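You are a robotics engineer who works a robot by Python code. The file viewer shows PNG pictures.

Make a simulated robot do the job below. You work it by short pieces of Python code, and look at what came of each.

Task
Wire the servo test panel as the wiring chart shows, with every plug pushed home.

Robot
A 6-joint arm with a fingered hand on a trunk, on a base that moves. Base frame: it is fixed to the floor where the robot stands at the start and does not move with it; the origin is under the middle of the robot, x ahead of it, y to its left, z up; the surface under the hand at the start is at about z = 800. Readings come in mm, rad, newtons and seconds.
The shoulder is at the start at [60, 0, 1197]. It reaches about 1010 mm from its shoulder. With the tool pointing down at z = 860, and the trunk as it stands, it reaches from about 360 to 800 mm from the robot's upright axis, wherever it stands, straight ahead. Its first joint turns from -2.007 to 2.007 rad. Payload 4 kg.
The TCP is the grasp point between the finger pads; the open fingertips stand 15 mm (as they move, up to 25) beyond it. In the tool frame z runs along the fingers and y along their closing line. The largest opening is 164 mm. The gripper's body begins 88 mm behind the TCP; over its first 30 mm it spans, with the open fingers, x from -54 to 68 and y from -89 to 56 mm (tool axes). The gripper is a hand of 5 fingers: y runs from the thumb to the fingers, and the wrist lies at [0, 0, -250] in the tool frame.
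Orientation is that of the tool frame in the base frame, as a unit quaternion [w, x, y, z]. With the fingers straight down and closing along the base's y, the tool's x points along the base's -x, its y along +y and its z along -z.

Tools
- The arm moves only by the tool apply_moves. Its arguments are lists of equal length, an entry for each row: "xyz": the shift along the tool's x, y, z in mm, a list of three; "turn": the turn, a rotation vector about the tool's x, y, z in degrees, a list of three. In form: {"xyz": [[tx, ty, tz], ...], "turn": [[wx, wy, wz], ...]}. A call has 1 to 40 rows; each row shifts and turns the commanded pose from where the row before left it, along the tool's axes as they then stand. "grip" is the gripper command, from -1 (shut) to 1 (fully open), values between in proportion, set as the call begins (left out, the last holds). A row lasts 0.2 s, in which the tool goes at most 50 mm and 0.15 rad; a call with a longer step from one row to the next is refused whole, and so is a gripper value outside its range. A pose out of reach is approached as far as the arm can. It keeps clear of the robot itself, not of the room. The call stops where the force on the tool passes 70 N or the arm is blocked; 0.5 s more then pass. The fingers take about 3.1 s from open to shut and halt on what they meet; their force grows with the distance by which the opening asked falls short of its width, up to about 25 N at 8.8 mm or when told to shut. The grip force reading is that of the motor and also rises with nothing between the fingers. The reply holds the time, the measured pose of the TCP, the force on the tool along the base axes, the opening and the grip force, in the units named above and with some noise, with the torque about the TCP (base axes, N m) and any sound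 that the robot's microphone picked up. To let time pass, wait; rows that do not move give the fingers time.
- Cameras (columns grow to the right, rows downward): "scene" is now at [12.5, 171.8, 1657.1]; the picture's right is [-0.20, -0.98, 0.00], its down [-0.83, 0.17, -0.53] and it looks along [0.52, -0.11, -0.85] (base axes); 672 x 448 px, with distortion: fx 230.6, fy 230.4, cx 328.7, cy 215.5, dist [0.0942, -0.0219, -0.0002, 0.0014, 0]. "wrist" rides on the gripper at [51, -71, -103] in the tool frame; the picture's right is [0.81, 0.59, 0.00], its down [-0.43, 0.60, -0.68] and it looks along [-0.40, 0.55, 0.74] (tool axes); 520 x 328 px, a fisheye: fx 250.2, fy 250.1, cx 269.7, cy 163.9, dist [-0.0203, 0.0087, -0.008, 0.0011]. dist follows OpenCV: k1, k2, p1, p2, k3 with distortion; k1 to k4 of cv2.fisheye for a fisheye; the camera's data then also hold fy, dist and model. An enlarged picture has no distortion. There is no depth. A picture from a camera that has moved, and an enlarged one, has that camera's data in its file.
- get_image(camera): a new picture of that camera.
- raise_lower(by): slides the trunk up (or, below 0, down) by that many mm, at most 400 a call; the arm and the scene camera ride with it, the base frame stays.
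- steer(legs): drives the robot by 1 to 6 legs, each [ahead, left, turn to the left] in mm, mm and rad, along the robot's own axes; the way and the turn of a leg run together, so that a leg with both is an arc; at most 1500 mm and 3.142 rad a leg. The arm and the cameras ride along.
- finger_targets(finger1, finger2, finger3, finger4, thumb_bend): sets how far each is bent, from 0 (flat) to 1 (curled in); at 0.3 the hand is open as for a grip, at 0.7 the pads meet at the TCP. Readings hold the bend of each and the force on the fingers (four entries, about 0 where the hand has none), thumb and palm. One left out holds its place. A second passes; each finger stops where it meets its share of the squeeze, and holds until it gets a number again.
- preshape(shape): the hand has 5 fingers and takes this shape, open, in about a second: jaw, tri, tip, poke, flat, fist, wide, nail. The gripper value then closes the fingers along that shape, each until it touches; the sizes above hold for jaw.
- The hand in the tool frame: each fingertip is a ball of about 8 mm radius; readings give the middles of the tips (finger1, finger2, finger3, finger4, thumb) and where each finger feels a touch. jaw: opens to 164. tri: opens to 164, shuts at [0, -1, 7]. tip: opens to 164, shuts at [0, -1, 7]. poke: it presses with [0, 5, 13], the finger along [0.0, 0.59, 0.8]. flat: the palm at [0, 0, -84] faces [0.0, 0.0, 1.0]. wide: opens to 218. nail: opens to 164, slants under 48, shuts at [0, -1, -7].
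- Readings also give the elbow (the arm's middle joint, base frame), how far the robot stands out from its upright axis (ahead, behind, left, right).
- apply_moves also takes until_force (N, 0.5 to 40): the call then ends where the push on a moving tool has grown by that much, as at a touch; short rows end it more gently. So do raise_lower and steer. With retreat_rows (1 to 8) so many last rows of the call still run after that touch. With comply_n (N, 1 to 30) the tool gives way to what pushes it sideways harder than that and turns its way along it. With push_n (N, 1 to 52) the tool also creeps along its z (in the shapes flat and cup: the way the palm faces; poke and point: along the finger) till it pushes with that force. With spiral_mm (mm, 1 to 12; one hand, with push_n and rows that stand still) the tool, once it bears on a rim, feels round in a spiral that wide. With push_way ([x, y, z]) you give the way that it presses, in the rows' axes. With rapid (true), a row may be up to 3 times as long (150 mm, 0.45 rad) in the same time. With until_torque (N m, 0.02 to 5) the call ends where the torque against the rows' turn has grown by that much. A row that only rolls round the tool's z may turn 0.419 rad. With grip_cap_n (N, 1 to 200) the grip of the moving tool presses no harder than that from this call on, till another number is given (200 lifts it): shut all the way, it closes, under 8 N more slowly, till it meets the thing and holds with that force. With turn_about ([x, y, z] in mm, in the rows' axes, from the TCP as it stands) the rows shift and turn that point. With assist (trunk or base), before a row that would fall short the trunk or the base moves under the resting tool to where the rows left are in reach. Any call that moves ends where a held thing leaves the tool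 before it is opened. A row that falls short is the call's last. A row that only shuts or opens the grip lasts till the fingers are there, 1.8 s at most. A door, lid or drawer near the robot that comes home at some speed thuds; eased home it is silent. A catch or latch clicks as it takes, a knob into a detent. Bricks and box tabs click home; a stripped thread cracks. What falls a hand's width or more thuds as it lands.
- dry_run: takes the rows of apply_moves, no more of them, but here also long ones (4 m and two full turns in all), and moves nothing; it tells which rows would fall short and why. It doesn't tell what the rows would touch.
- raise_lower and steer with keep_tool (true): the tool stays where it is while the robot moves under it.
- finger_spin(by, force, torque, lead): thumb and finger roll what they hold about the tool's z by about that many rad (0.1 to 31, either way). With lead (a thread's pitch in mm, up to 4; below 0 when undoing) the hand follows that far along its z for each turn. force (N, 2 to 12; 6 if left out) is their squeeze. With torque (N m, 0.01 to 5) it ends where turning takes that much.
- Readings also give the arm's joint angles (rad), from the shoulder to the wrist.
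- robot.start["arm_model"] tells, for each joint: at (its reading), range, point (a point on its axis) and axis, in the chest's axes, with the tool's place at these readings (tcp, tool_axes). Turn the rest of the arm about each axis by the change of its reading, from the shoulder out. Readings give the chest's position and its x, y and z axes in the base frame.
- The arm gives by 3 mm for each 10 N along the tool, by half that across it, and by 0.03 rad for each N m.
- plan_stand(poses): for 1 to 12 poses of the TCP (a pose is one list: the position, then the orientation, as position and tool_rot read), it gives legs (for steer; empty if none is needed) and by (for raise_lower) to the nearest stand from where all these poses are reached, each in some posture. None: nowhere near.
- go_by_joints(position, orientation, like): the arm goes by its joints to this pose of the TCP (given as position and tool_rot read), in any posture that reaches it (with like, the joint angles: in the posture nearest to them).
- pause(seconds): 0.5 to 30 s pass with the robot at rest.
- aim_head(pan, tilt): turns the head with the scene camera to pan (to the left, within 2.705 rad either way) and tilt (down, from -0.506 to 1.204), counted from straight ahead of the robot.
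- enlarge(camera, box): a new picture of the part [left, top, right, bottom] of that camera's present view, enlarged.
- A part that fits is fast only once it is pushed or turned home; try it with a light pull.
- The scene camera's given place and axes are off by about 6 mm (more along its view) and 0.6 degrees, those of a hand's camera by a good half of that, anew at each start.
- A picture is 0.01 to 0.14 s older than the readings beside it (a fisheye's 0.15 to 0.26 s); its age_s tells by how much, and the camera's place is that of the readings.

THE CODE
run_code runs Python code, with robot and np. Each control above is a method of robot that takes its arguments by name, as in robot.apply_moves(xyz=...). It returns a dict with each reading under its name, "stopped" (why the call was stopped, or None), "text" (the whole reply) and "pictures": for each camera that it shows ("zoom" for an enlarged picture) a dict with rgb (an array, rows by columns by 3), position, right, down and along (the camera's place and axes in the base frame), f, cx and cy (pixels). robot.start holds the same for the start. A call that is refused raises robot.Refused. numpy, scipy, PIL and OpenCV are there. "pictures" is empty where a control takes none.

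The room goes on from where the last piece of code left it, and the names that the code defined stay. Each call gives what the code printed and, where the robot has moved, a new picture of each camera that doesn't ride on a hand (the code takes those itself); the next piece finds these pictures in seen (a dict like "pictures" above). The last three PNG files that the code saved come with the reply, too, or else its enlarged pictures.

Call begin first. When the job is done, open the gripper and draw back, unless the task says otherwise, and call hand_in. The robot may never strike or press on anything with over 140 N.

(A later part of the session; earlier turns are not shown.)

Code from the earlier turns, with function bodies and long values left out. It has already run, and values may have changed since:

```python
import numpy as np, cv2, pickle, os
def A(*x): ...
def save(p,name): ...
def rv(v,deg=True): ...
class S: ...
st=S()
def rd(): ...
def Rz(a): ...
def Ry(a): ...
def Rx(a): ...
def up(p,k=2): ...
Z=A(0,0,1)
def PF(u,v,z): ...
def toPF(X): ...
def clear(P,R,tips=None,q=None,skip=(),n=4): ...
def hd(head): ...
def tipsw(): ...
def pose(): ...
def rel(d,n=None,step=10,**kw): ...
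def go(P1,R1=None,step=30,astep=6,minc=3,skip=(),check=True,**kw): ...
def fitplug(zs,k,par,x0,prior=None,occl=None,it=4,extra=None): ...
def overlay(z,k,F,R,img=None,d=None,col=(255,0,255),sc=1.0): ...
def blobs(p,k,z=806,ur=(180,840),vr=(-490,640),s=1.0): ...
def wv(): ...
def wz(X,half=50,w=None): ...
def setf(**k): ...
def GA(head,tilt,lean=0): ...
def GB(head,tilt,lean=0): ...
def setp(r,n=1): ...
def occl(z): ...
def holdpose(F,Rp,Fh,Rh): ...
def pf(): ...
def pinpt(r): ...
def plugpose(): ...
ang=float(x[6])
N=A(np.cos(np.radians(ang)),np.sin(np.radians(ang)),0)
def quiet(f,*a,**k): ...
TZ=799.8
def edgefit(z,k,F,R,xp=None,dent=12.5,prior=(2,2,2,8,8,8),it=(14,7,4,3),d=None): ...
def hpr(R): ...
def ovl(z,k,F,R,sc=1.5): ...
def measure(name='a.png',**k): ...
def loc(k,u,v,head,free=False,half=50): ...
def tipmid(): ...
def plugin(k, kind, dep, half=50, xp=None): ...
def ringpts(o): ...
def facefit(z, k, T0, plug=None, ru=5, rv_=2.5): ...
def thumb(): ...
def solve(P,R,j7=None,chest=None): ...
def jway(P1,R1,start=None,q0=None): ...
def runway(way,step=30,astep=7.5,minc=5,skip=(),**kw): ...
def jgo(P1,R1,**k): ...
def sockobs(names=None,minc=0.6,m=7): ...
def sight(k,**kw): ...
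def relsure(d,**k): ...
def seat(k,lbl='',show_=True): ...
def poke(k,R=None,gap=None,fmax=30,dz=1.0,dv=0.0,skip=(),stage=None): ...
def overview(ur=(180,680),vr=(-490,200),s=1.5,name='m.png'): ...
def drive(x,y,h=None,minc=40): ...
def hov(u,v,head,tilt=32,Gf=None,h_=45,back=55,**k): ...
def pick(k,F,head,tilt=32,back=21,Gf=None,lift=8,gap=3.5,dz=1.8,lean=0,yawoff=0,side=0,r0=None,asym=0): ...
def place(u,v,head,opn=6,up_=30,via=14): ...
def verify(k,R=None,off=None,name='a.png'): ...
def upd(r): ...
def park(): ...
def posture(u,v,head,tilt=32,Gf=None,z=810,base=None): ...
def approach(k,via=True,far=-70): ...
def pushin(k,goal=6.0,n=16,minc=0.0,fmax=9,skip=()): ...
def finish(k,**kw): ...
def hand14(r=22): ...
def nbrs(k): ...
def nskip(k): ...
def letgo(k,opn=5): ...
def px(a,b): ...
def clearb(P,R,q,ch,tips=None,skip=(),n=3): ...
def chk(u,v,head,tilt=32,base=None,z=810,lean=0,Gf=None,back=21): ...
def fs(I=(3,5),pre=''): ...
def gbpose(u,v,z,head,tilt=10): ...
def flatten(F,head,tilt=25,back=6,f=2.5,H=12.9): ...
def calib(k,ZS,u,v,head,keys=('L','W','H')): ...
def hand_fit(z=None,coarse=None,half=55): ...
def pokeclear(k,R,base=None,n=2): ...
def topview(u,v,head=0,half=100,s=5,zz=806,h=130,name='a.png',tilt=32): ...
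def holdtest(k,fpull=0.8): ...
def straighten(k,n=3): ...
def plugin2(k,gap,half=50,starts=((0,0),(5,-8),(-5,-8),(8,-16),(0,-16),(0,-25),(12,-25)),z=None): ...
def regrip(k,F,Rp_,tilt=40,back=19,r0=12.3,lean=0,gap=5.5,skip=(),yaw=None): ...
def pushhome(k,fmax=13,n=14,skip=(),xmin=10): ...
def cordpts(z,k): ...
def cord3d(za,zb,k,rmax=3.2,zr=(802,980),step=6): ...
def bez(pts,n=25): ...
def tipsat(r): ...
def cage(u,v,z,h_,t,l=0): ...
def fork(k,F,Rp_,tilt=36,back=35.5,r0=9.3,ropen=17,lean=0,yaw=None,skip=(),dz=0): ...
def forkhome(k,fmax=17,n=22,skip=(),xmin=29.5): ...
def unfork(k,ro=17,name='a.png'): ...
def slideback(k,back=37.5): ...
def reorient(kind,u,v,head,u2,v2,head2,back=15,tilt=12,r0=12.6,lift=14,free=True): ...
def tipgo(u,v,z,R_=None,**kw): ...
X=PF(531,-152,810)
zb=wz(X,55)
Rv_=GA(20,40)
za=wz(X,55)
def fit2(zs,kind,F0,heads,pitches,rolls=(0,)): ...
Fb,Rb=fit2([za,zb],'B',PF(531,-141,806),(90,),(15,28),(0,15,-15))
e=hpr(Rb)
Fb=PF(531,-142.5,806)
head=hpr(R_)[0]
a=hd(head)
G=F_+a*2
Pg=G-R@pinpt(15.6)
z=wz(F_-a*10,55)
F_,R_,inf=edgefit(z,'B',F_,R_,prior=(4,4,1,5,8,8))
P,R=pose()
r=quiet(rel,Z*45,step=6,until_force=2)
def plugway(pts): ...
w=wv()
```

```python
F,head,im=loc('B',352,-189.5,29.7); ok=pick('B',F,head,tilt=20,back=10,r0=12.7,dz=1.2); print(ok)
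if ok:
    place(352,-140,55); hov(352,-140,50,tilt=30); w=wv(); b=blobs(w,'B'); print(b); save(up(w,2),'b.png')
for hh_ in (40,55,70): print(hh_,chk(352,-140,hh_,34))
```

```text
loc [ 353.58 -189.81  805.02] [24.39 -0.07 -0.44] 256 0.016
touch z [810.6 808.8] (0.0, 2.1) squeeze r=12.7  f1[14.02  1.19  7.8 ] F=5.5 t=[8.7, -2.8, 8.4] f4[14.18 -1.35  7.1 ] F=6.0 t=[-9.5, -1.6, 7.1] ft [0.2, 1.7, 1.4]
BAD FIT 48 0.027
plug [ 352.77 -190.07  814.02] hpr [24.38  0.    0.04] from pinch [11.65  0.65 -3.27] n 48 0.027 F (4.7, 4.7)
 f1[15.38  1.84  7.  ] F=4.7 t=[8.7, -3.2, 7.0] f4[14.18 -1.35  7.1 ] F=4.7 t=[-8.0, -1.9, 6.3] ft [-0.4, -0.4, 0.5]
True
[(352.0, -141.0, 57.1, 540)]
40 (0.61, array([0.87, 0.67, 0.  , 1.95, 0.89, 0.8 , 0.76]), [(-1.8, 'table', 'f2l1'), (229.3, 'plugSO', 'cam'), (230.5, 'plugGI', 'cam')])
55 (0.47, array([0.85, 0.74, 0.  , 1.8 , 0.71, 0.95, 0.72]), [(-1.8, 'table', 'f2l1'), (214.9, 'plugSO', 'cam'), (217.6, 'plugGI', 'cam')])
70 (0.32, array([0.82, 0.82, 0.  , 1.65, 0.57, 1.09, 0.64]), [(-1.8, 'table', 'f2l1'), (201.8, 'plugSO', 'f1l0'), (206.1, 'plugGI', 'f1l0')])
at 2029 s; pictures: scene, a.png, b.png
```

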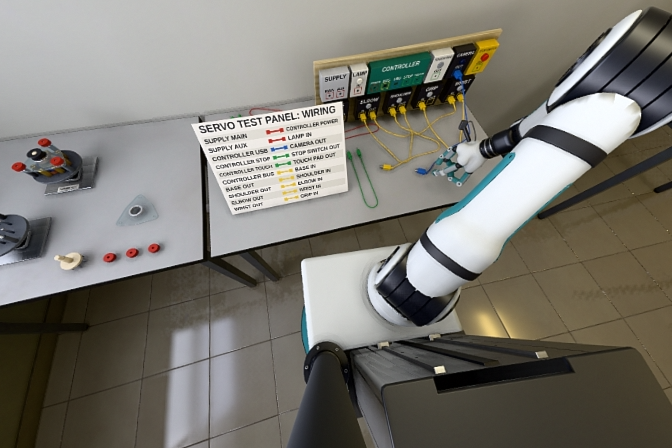

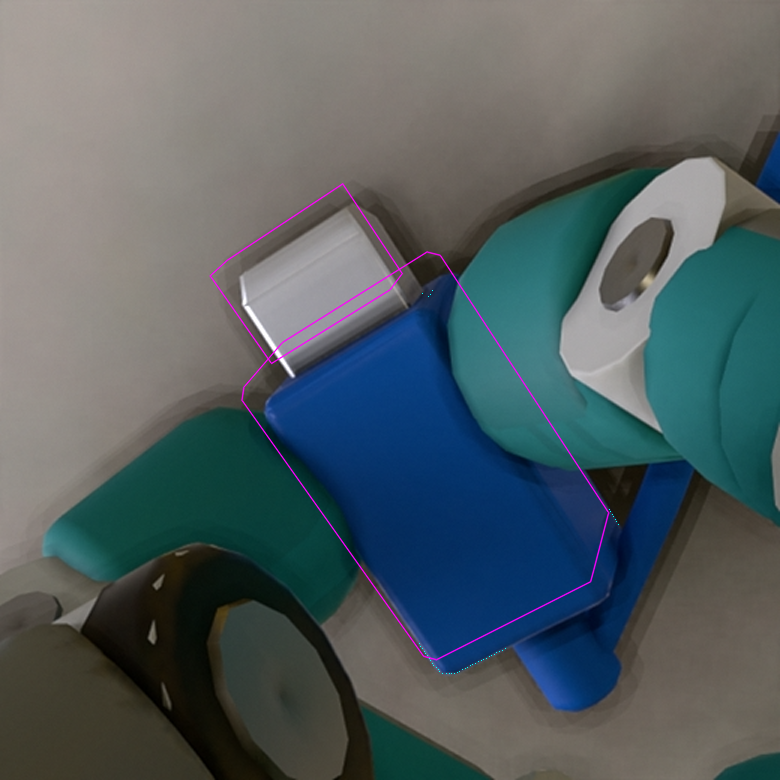

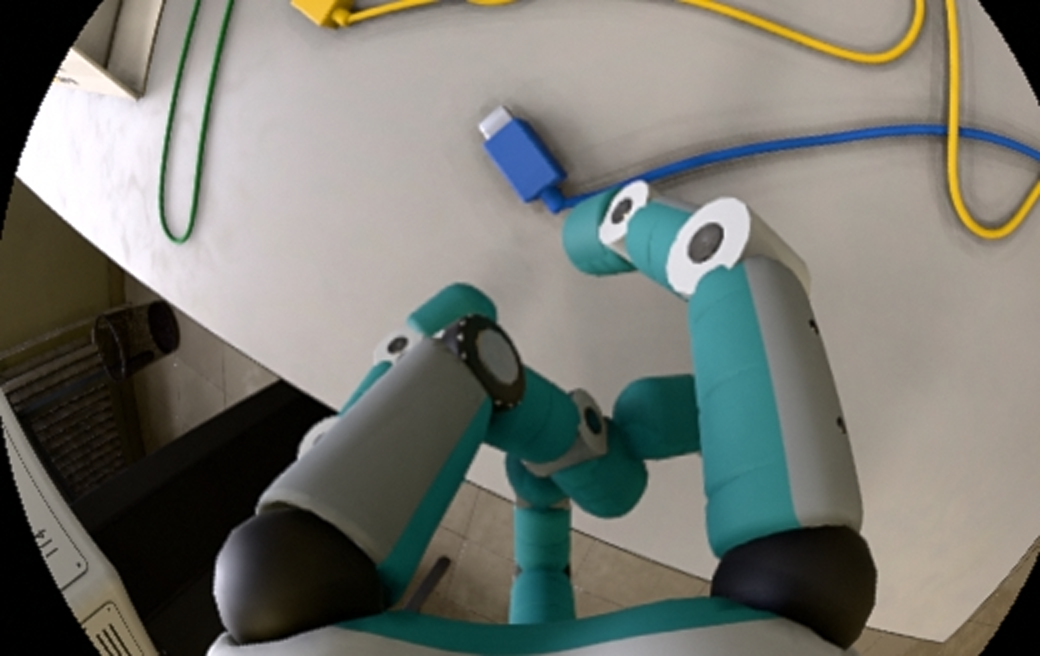

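```python
F,head,im=loc('B',352,-141,57); ok=pick('B',F,head,tilt=32,back=22,r0=12.3,dz=1.2); print(ok)
if ok:
    runway(plugway([(355,-138,832,50),(365,-120,832,25)]),step=6); rd(); measure(None)
    setf(f2=27,f3=27); rd(); fs((2,3)); measure('a.png')
    setf(f2=20,f3=20); rd(); fs((2,3)); measure('b.png'); print(st.r['bend'])
```

```text
loc [ 352.65 -141.33  805.27] [54.75  0.04 -0.22] 277 0.021
touch z [811.7 810.2] (0.0, 2.2) squeeze r=12.3  f1[13.73  0.78  9.5 ] F=7.9 t=[9.1, -4.6, 9.6] f4[14.55 -0.84  8.8 ] F=9.6 t=[-9.4, -3.6, 10.6] ft [-0.7, 0.0, 4.9]
plug [ 351.43 -141.03  812.31] hpr [57.93  0.44 -0.66] from pinch [21.77  0.7  -4.35] n 165 0.013 F (6.4, 6.4)
 f1[14.77  0.17  7.7 ] F=6.4 t=[7.4, -3.4, 8.2] f4[13.8  -1.54  8.5 ] F=6.4 t=[-9.4, -3.9, 7.8] ft [-0.1, -0.6, 0.2]
True
plug [ 364.58 -119.67  831.79] hpr [25.55 -0.02 -0.64] from pinch [21.75  0.79 -4.49] n 164 0.016 F (6.4, 6.4)
 f2[ 15.36  -1.57 -23.7 ] F=0.0 t=None f3[ 15.33   0.85 -25.  ] F=0.0 t=None ft [0.1, -0.4, 0.0]
plug [ 365.59 -121.62  832.51] hpr [20.14  0.88 -1.35] from pinch [21.21  0.69 -4.06] n 160 0.015 F (7.1, 7.1)
 f2[  6.87  -2.3  -16.7 ] F=0.1 t=None f3[  7.09   3.13 -17.2 ] F=0.0 t=None ft [0.1, 0.2, -0.8]
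plug [ 366.53 -120.64  832.25] hpr [18.35  0.67  0.34] from pinch [20.86  0.33 -4.62] n 148 0.018 F (7.1, 7.0)
[0.67, 0.79, 0.79, 0.65, 1.0]
at 2044 s; pictures: scene, a.png, b.png
```

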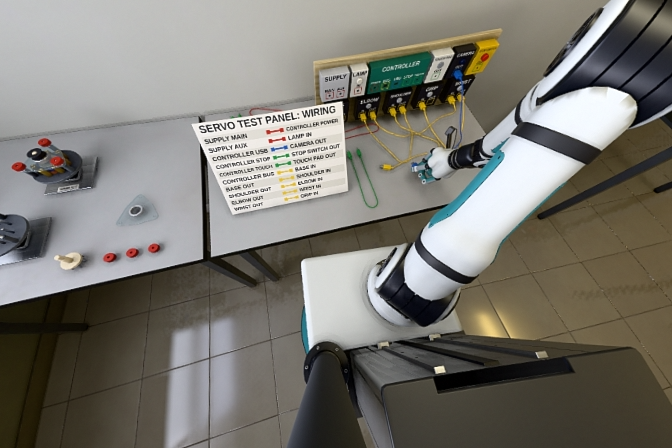

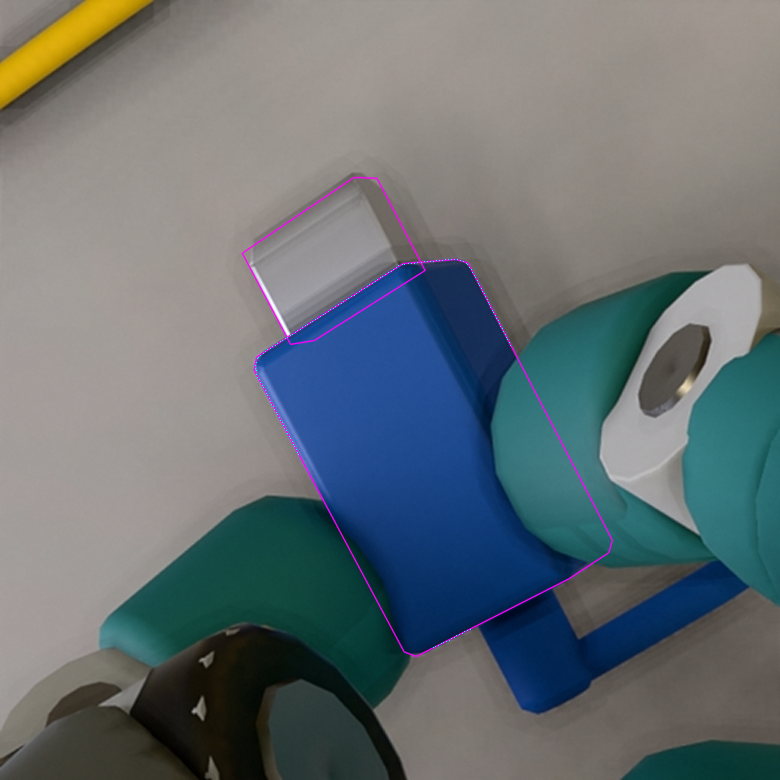

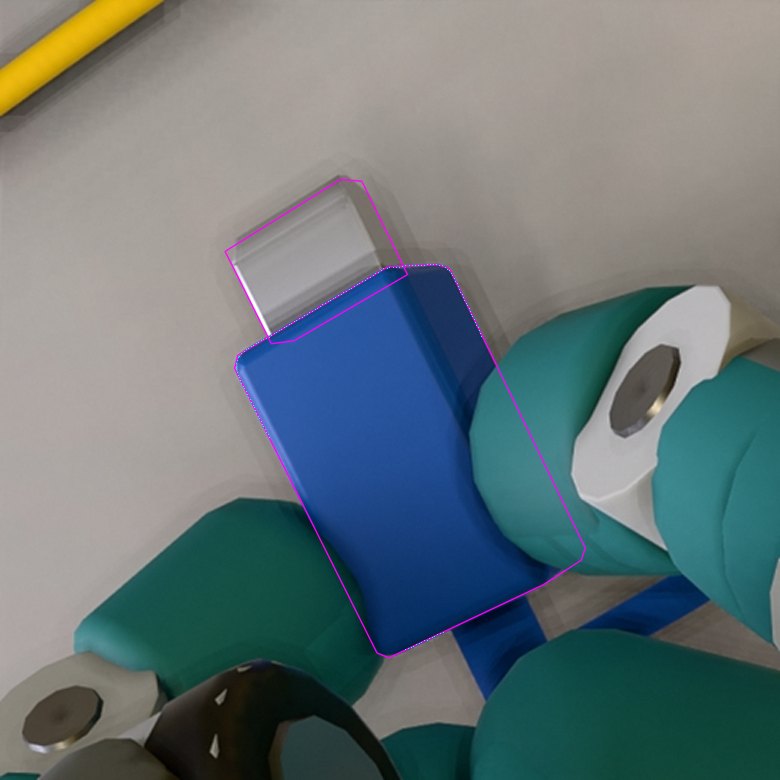

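```python
rel(Z*25,step=6)
for r_ in (50,50,26):
    setf(f2=r_,f3=r_); rd(); fs((2,3)); measure('a.png')
setf(f2=18,f3=18); rd(); fs((2,3)); measure('b.png'); print(st.r['bend'],st.r['finger forces'])
```

```text
f2[35.34 -0.16  1.6 ] F=0.0 t=None f3[36.17 -0.07  0.8 ] F=0.0 t=None ft [-0.6, -0.6, -0.1]
plug [ 367.42 -118.19  861.81] hpr [26.36 -6.09 -1.01] from pinch [21.35  1.79 -4.23] n 165 0.023 F (8.7, 8.5)
 f2[51.24 -0.1   7.3 ] F=0.1 t=None f3[50.98  0.41  6.2 ] F=0.1 t=None ft [0.7, 0.7, -0.4]
plug [ 365.98 -123.88  859.01] hpr [12.66 -2.11  4.88] from pinch [21.04  1.3  -4.09] n 146 0.019 F (5.9, 5.8)
 f2[27.48 -0.06  6.4 ] F=0.1 t=None f3[28.19 -0.33  7.9 ] F=0.0 t=None ft [-0.4, -0.2, 0.2]
plug [ 365.92 -124.07  857.31] hpr [12.94  0.26  8.88] from pinch [21.54  1.23 -4.64] n 119 0.02 F (4.8, 4.8)
 f2[17.73  0.77  6.2 ] F=0.0 t=None f3[19.02  0.15  6.8 ] F=0.2 t=None ft [0.1, -0.1, 0.5]
plug [ 364.29 -119.28  856.05] hpr [25.02  2.23  0.67] from pinch [22.5   1.44 -4.55] n 167 0.02 F (3.4, 2.5)
[0.67, 0.65, 0.65, 0.67, 1.0] [3.4, 0.0, 0.2, 2.5, 0.0, 0.1]
at 2051 s; pictures: scene, a.png, b.png
```

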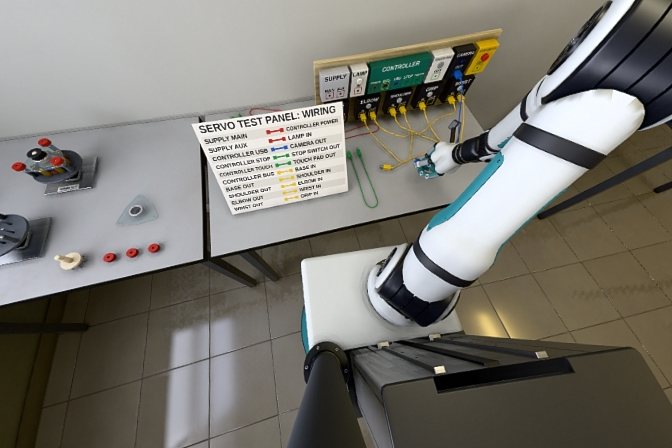

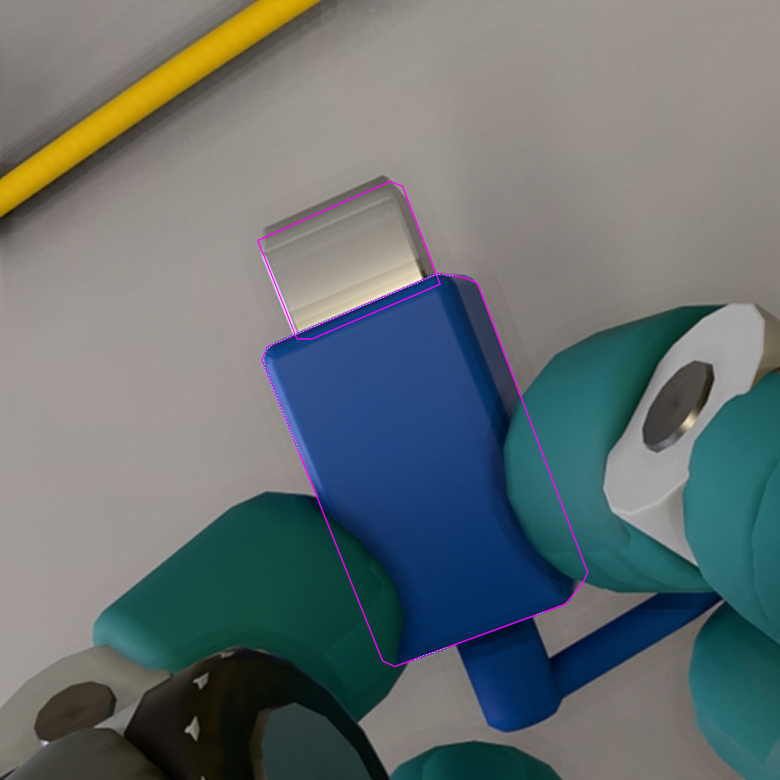

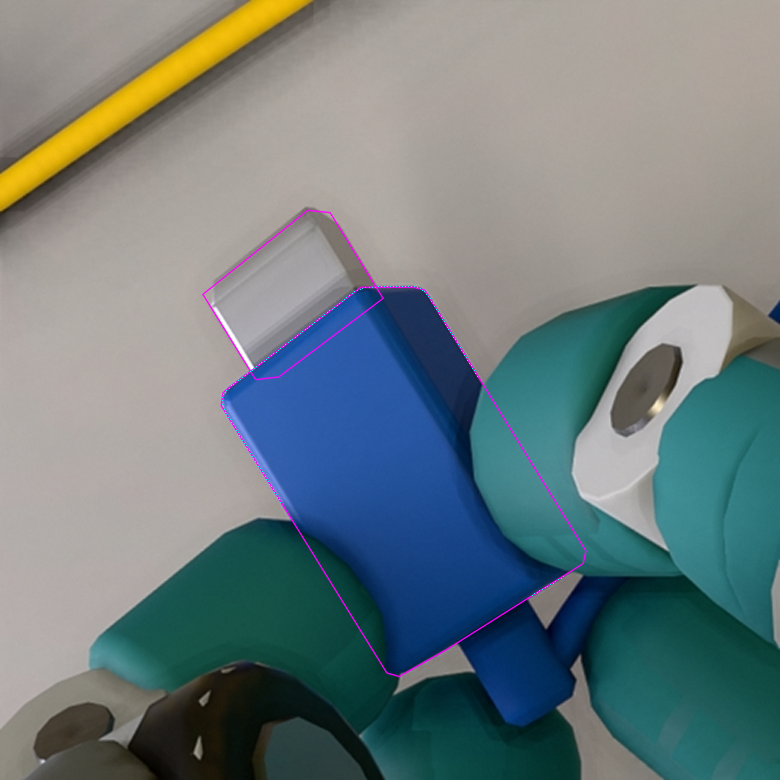

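```python
rel(-Z*15,step=5); setf(f1=12.5,f4=12.5,f2=16.3,f3=16.3); rd(); fs((1,2,3,4)); measure('b.png'); print(st.r['bend'],st.r['finger forces'])
```

```text
f1[13.44  0.06  6.5 ] F=0.0 t=None f2[17.2  -0.36  6.9 ] F=0.0 t=None f3[16.98  0.4   6.8 ] F=0.0 t=None f4[16.32 -5.09  6.  ] F=0.1 t=None ft [-0.2, 0.2, -0.2]
BAD FIT 1 0.0
plug [ 364.49 -119.22  840.92] hpr [25.08  2.18  0.72] from pinch [24.03 -1.19 -4.86] n 1 0.0 F (0.0, 0.1)
[0.67, 0.66, 0.66, 0.65, 1.0] [0.0, 0.0, 0.0, 0.1, 0.1, 0.0]
at 2054 s; pictures: scene, b.png
```

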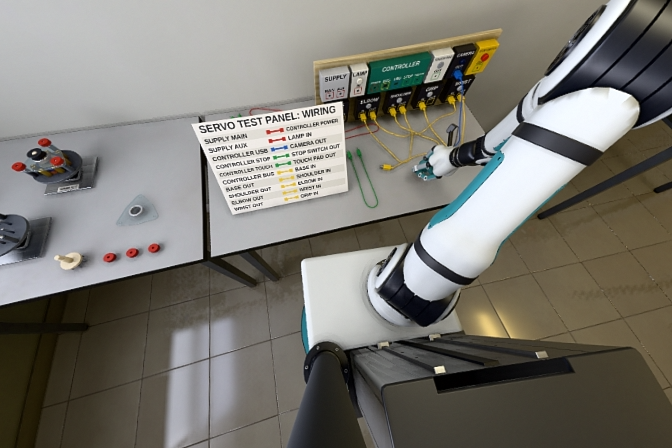

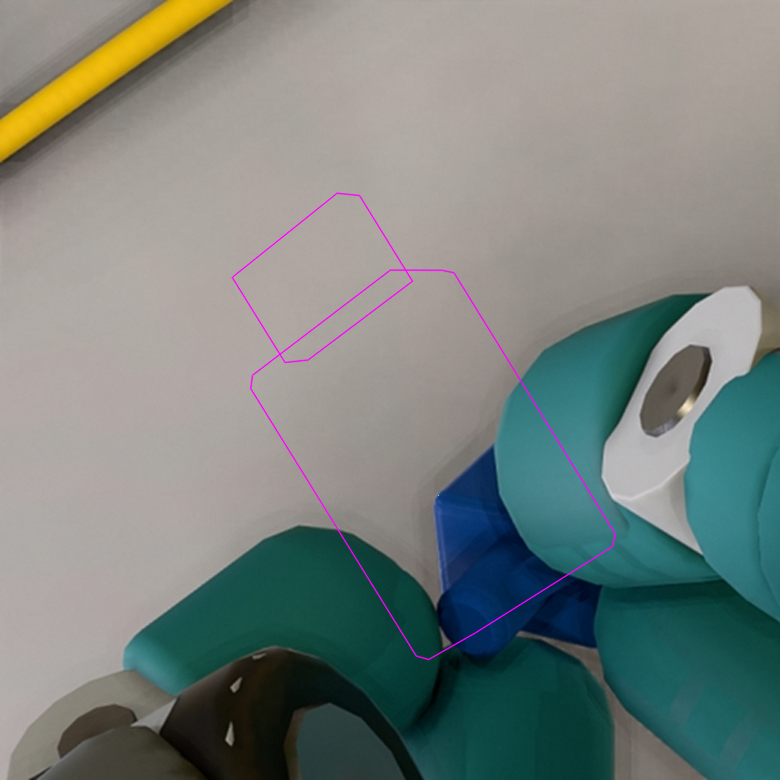

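```python
quiet(rel,-hd(25)*20-Z*6,step=3,until_force=2); setf(f1=25,f4=25,f2=30,f3=30); relsure(Z*50,step=10); rd(); hand14(20); hov(350,-130,25,h_=60); w=wv(); b=blobs(w,'B'); print(b); save(up(w,2),'b.png')
```

```text
[(346.1, -134.8, 0.4, 613)]
at 2068 s; pictures: scene, b.png
```

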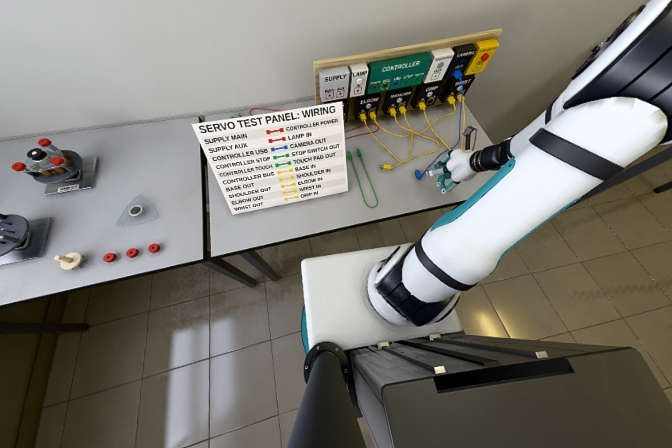

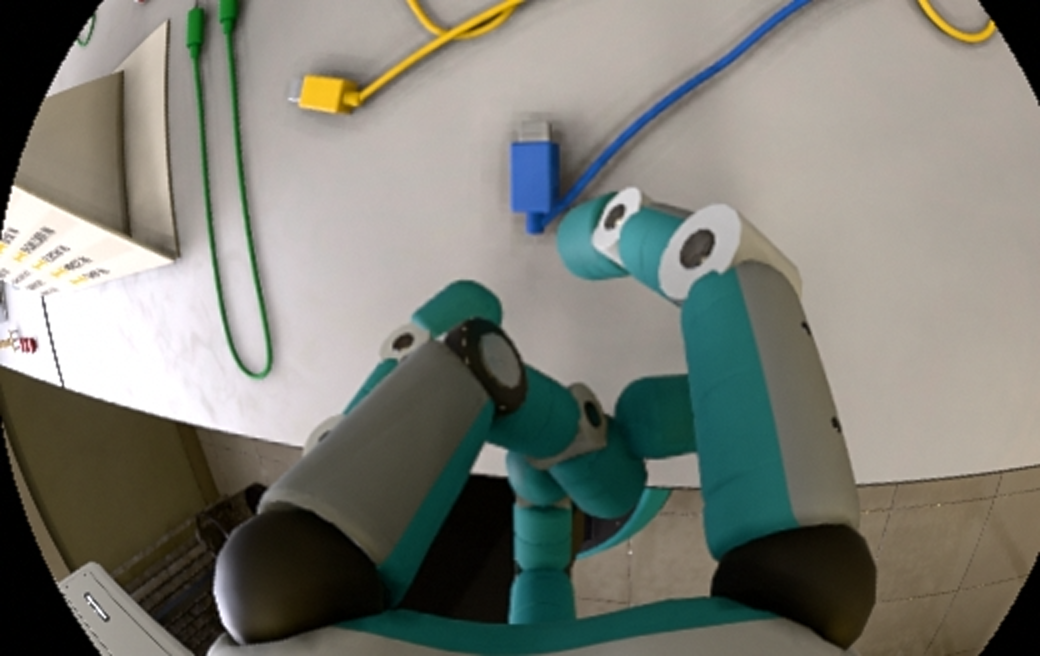

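```python
hov(346,-135,-3,tilt=25); F,head,im=loc('B',346,-135,-3,free=True); save(im,'b.png')
ok=pick('B',F,head,tilt=22,back=11,r0=12.7,dz=1.2); print(ok)
if ok:
    place(350,-135,58); hov(350,-135,52,tilt=30); F,head,im=loc('B',350,-135,55,free=True); save(im,'b.png'); save(up(wv(),2),'c.png')
```

```text
loc [ 348.05 -136.42  804.87] [-6.33  0.   -0.4 ] 264 0.02
touch z [809.9 810.1] (0.1, 0.0) squeeze r=12.7  f1[13.81 -1.09  5.8 ] F=4.1 t=[6.1, -4.3, 6.9] f4[17.63 -1.73  7.9 ] F=6.1 t=[-12.4, -1.7, 10.3] ft [-0.5, -0.9, 1.9]
plug [ 353.78 -147.42  839.56] hpr [-7.63 -2.94 -5.46] from pinch [ 18.95 -14.09  19.12] n 88 0.031 F (4.0, 4.2)
 f1[13.83 -3.08  6.5 ] F=4.0 t=[6.5, -6.7, 6.7] f4[17.75 -0.72  7.1 ] F=4.2 t=[-11.7, -5.5, 6.4] ft [0.7, -0.5, -0.2]
True
Traceback (most recent call last):
  File "code194", line 4, in <module>
    place(350,-135,58); hov(350,-135,52,tilt=30); F,head,im=loc('B',350,-135,55,free=True); save(im,'b.png'); save(up(wv(),2),'c.png')
    ~~~~~^^^^^^^^^^^^^
Exception: path bad {'q': array([0.73, 0.7 , 0.  , 1.82, 0.4 , 0.85, 1.01]), 'margin': 0.35, 'err': 0.0, 'dq': 0.07, 'clear': (-8.1, 'table', 'f1l2')}
at 2080 s; pictures: scene, b.png, a.png
```

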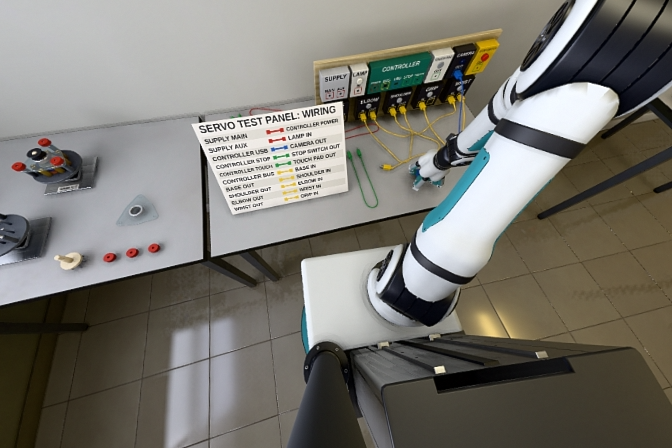

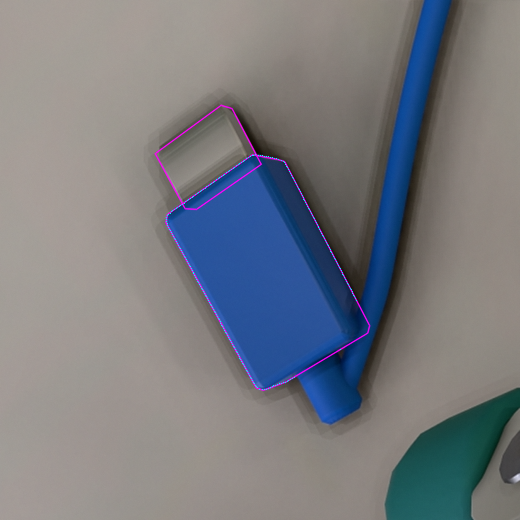

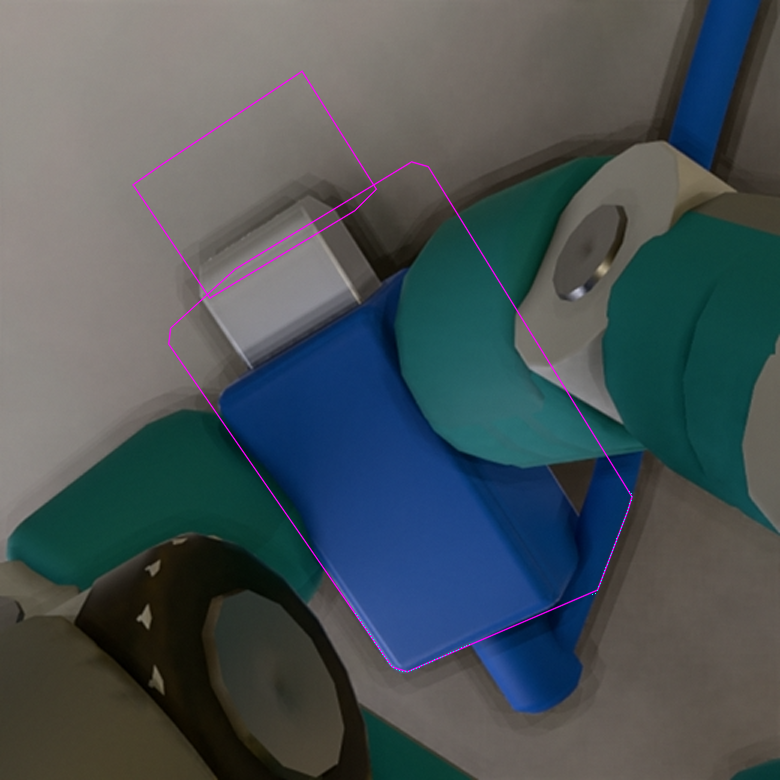

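```python
def hand_fit(z=None,coarse=None,half=55):
    P,R=pose(); F0=P+R@st.Fh; R0=R@st.Rh; k=st.k
    if z is None: z=wz(F0-R0[:,0]*8,half)
    tips=st.r['fingertips']; pin=P+R@((A(tips[0])+A(tips[3]))/2); out=[]
    for c in ((False,True) if coarse is None else (coarse,)):
        F,Rp_=F0,R0
        if c:
            par=lambda x:(F0+R0@x[:3],R0@rv(x[3:6]),None)
            o=fitplug([z],k,par,np.zeros(6),lambda x:np.r_[x[:3]*0.1,x[3:]*0.02],occl,it=3); F,Rp_,_=par(o[0])
        F,Rp_,inf=edgefit(z,k,F,Rp_,(pin-F)@Rp_[:,0],prior=(4,4,4,12,12,12)); d=Rp_.T@(F-pin)
        if np.linalg.norm(F-F0)>7 or np.hypot(d[1],d[2])>9: inf['n']=0
        out.append((inf['n']*(inf['rms']<0.08),len(out),F,Rp_,inf,z['pts']))
        if inf['n']>=90 and inf['rms']<0.05 and np.abs(inf['x'][:3]).max()<1.5: break
    _,_,F,Rp_,inf,z['pts']=max(out,key=lambda t:t[:2]); st.z=z; st.inf=inf
    if inf['n']>=50 and inf['rms']<0.12: st.Fh=R.T@(F-P); st.Rh=R.T@Rp_
    else: print('BAD FIT',inf['n'],inf['rms']); F,Rp_=F0,R0
    st.rel=Rp_.T@(F-pin)
    return F,Rp_
P,R=pose(); st.Rh=R.T@Rz(ang-6); st.Fh=R.T@(tipmid()+hd(-6)*10-Z*4.8-P)
place(350,-135,58); hov(350,-135,52,tilt=30); F,head,im=loc('B',350,-135,55,free=True); save(im,'b.png'); save(up(wv(),2),'c.png')
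```

```text
loc [ 350.57 -135.43  804.66] [54.95  0.17 -0.39] 276 0.022
at 2087 s; pictures: scene, b.png, c.png
```

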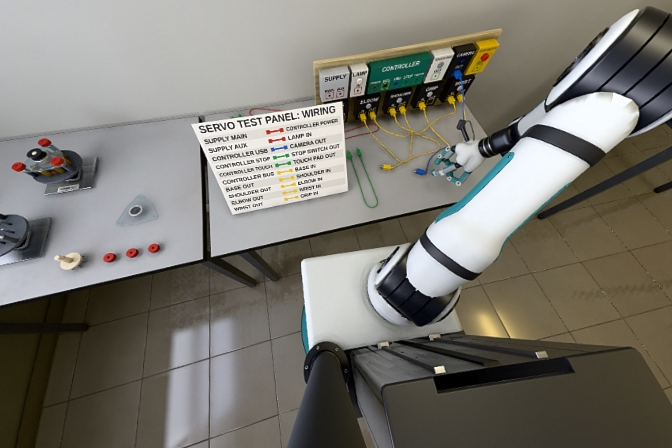

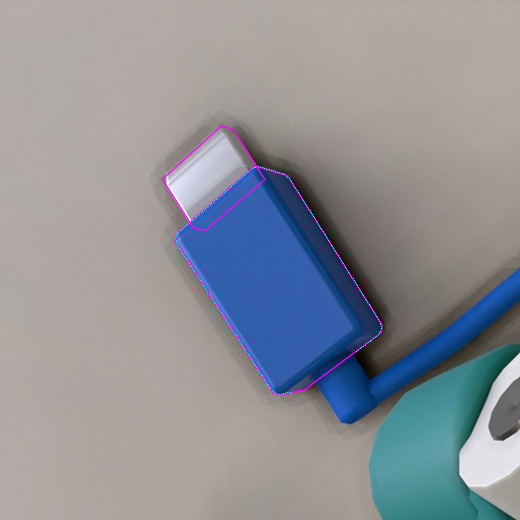

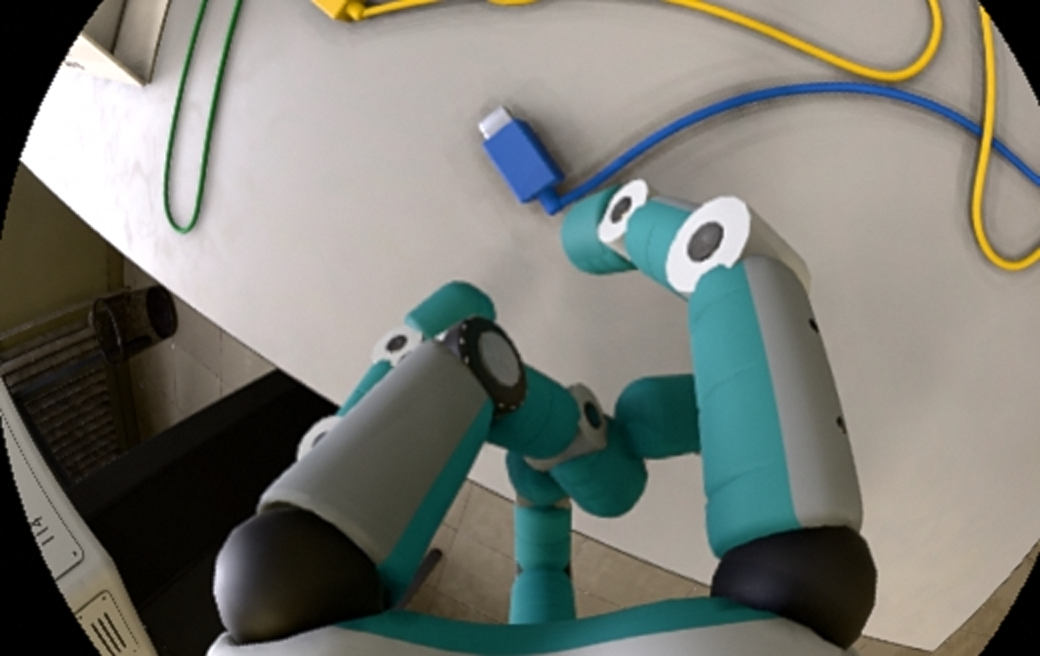

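```python
k='USB'; ok=pick('B',F,head,tilt=31,back=21.5,r0=12.3,dz=1.0); print(ok)
if ok and st.inf['n']>90 and st.rel[2]>-5.4:
    runway(plugway([(365,-135,850,55),(430,-135,890,45),(500,-120,945,20),(545,-105,969,0)]),step=15); rd(); measure(None)
    approach(k,via=False); save(ovl(st.z,'B',*plugpose()),'a.png'); save(up(wv(),2),'b.png')
```

```text
touch z [809.4 810.1] (0.7, 0.3) squeeze r=12.3  f1[14.52  1.25  9.3 ] F=8.6 t=[8.4, -2.7, 9.8] f4[15.5  -0.51  8.9 ] F=8.5 t=[-9.9, -2.6, 9.0] ft [0.2, 0.1, 4.8]
plug [ 349.2  -136.32  811.02] hpr [59.    1.51 -0.41] from pinch [21.44  0.6  -3.98] n 168 0.013 F (5.5, 5.6)
 f1[16.04  1.11  8.  ] F=5.5 t=[9.1, -3.4, 7.9] f4[13.77 -2.27  8.5 ] F=5.6 t=[-7.0, -1.0, 8.0] ft [1.1, -0.1, -0.3]
True
plug [ 544.95 -104.61  969.18] hpr [ 0.89 -0.23  0.13] from pinch [21.28  0.51 -4.17] n 161 0.021 F (5.6, 5.6)
sight [ 1.18 -0.56 -0.87] rms 0.05 LAMP POWER BUS STOP
at -3 gap 11.7 tip [-3.15  0.96 -0.18] hpr [-0.08 -0.07  0.23] pinch [21.23  0.41 -4.03] F [0.3  0.19 0.22] (5.7, 5.6) face q34 -0.1 -0.1
at 2107 s; pictures: scene, a.png, b.png
```

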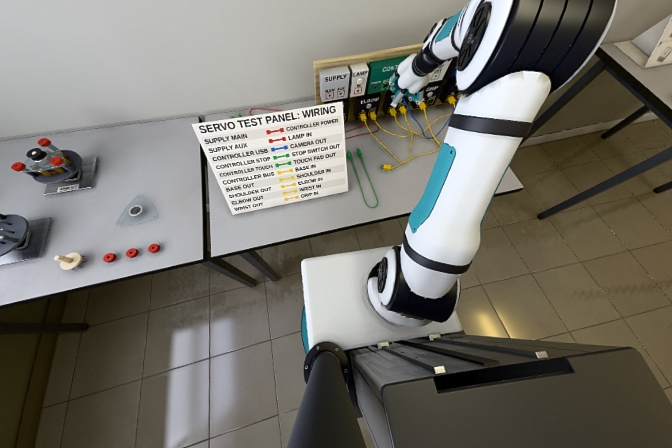

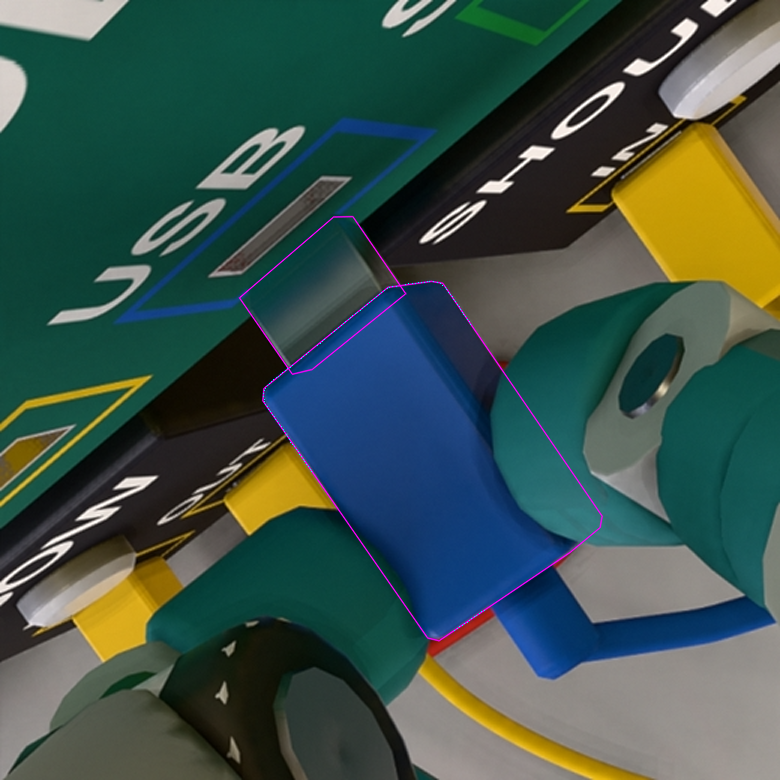

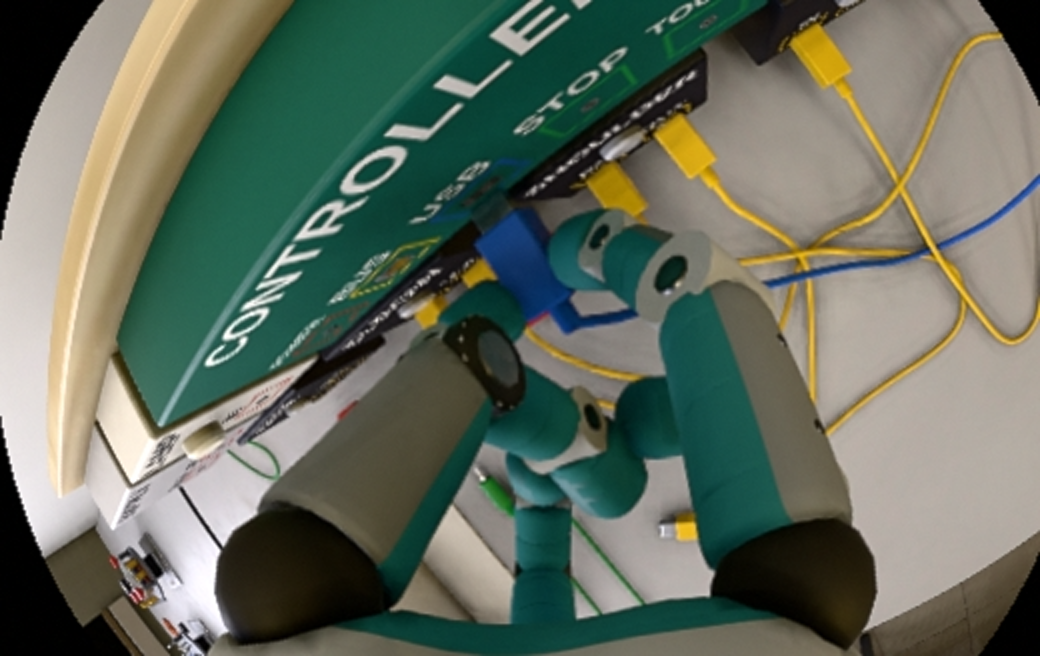

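```python
res_=pushin(k,goal=6.2,fmax=5.2)
if st.gap<7.0 and st.rel[0]>17:
    f=toPF(st.r['mean force']); rel(N*(f[0]+2.0)*0.7,n=2,filt=0); rd(); seat(k,'eased')
    setf(f2=45,f3=45); rd(); fs((2,3)); seat(k,'out'); save(ovl(st.z,'B',*plugpose()),'a.png'); save(up(wv(),2),'b.png')
```

```text
gap 10.7 tip[ 1.09 -0.12] hpr[ 0.  -0.1  0.3] x21.2 z-4.0 F[ 0.4 -0.1 -0.5] 
gap 10.0 tip[ 0.28 -0.19] hpr[0.  0.  0.2] x21.2 z-4.0 F[-0.2  0.  -0.6] 
gap 8.4 tip[0.69 0.98] hpr[ 0.4 -2.3  0.4] x21.4 z-3.9 F[-2.2 -0.4  0.6] 
gap 7.5 tip[0.78 0.62] hpr[-0.6 -2.1  0.9] x21.5 z-4.4 F[-3.5 -0.4  0.6] 
rim 4
at 2112 s; pictures: scene, 4873_zoom.png, 4878_zoom.png, 4883_zoom.png
```

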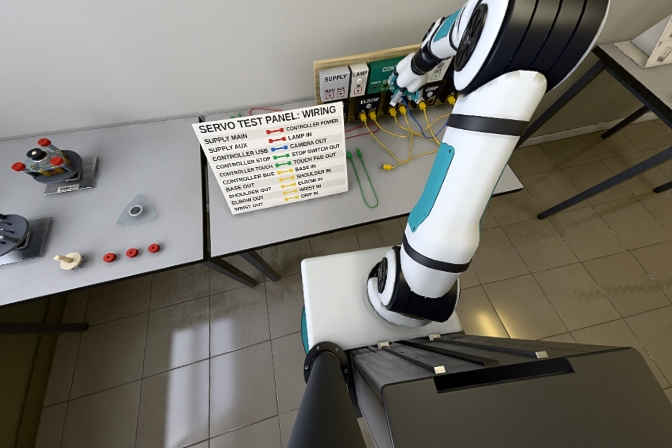

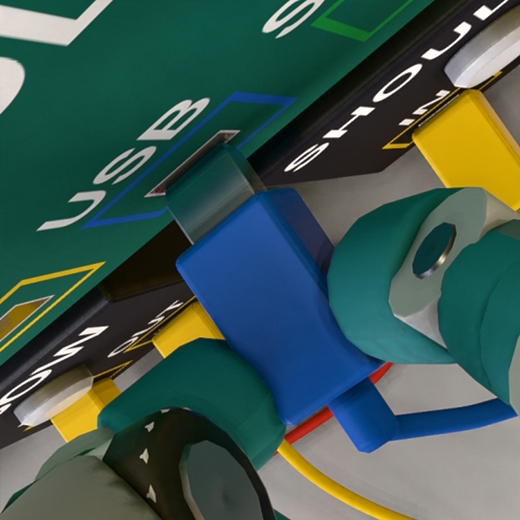

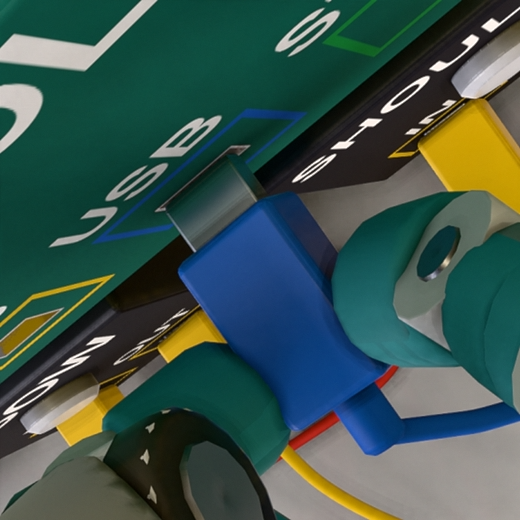

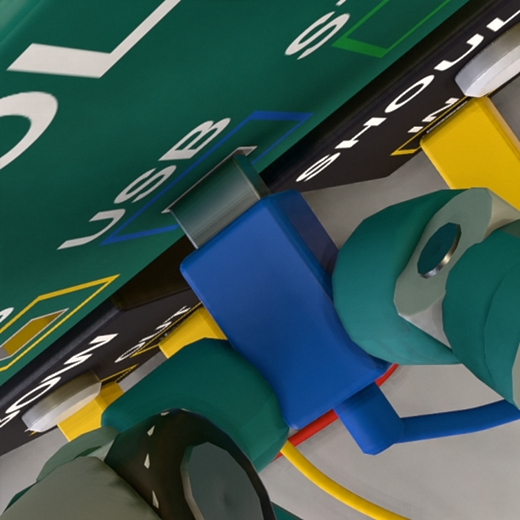

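```python
for i in range(4):
    rel(N*1.3,n=2,filt=0); rd(); seat(k,'more')
    if st.rel[0]<18.5 or st.gap<5.9: break
if st.gap<6.8 and st.rel[0]>17:
    f=toPF(st.r['mean force']); rel(N*(f[0]+2.0)*0.7,n=2,filt=0); rd(); seat(k,'eased')
    setf(f2=45,f3=45); rd(); fs((2,3)); seat(k,'out'); save(ovl(st.z,'B',*plugpose()),'a.png'); save(up(wv(),2),'b.png')
```

```text
more gap 7.0 tip [1.47 0.7  0.19] hpr [-0.14 -1.92  0.81] pinch [21.08  0.2  -4.7 ] F [-4.24 -0.45  0.74] (6.6, 6.2) face q29 0.2 0.0
more gap 6.7 tip [1.77 0.77 0.07] hpr [ 0.38 -1.61  0.86] pinch [20.93 -0.06 -3.58] F [-4.71 -0.5   0.75] (6.6, 6.3) face q30 0.5 0.1
more gap 6.7 tip [1.84 0.69 0.2 ] hpr [-0.03 -2.52  0.24] pinch [20.08 -0.15 -3.88] F [-5.95 -0.26  1.03] (7.0, 6.3) face q29 0.9 -0.1
more gap 6.3 tip [ 2.21  1.   -0.77] hpr [-0.72 -0.98  0.3 ] pinch [20.75  0.75 -4.49] F [-6.15 -1.23  1.35] (7.4, 6.3) face q28 0.9 -1.0
eased gap 6.2 tip [ 2.31  1.02 -0.87] hpr [0.   0.14 0.63] pinch [20.2   0.3  -3.75] F [-2.39 -0.67  0.  ] (6.8, 6.3) face q29 -0.9 -1.0
 f2[ 21.14  -0.34 -21.5 ] F=0.1 t=None f3[ 20.48  -0.05 -22.1 ] F=0.0 t=None ft [0.1, -0.2, -0.1]
BAD FIT 24 0.047
out gap 6.1 tip [ 2.37  1.27 -0.87] hpr [0.   0.14 0.63] pinch [20.09 -6.12 -4.49] F [ 0.81 -0.32 -0.27] (5.2, 5.1) face q29 -1.0 -1.2
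at 2119 s; pictures: scene, a.png, b.png
```

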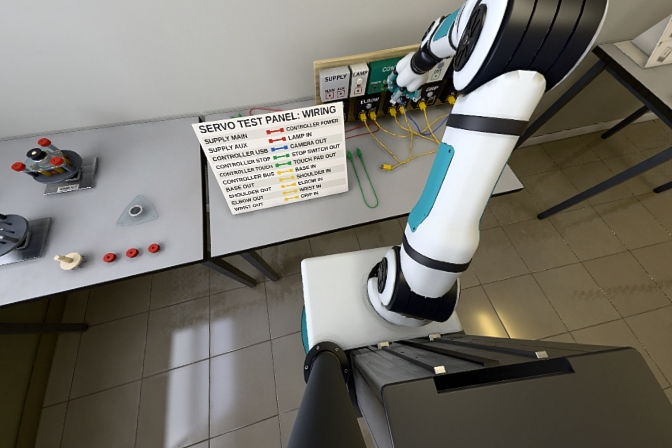

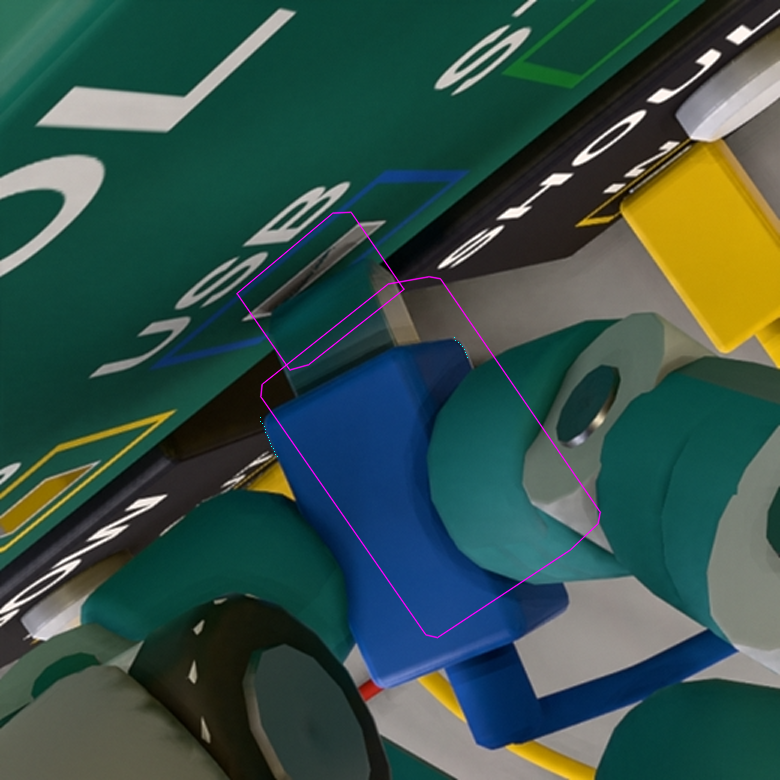

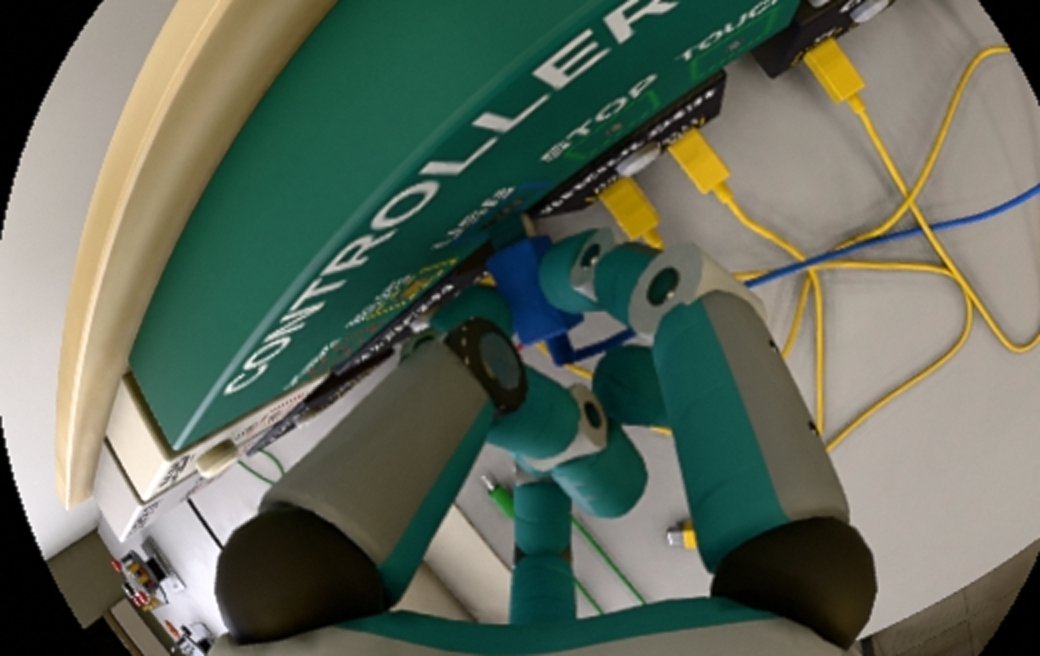

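```python
rel(-N*25,step=8); rd(); P,R=pose(); st.Rh=R.T@Rz(ang-12); st.Fh=R.T@(tipmid()+hd(-12)*14-Z*4.5-P); measure('a.png'); print(st.r['fingertips'])
runway(plugway([(520,-115,945,15),(440,-135,890,45),(360,-135,845,55)]),step=15); rd(); measure('b.png')
```

```text
plug [ 590.29 -102.63  965.91] hpr [-9.54  6.24 -4.42] from pinch [16.63 -0.34 -5.21] n 100 0.049 F (5.3, 5.2)
[[8.4, 0.0, 4.7], [12.7, 16.9, -21.5], [-12.0, 16.6, -22.1], [-17.3, -0.8, 8.8], [0.3, 27.7, -39.7]]
plug [ 359.81 -135.1   844.92] hpr [55.55  0.98 -2.51] from pinch [16.64 -0.11 -5.19] n 117 0.025 F (5.2, 5.1)
at 2126 s; pictures: scene, a.png, b.png
```

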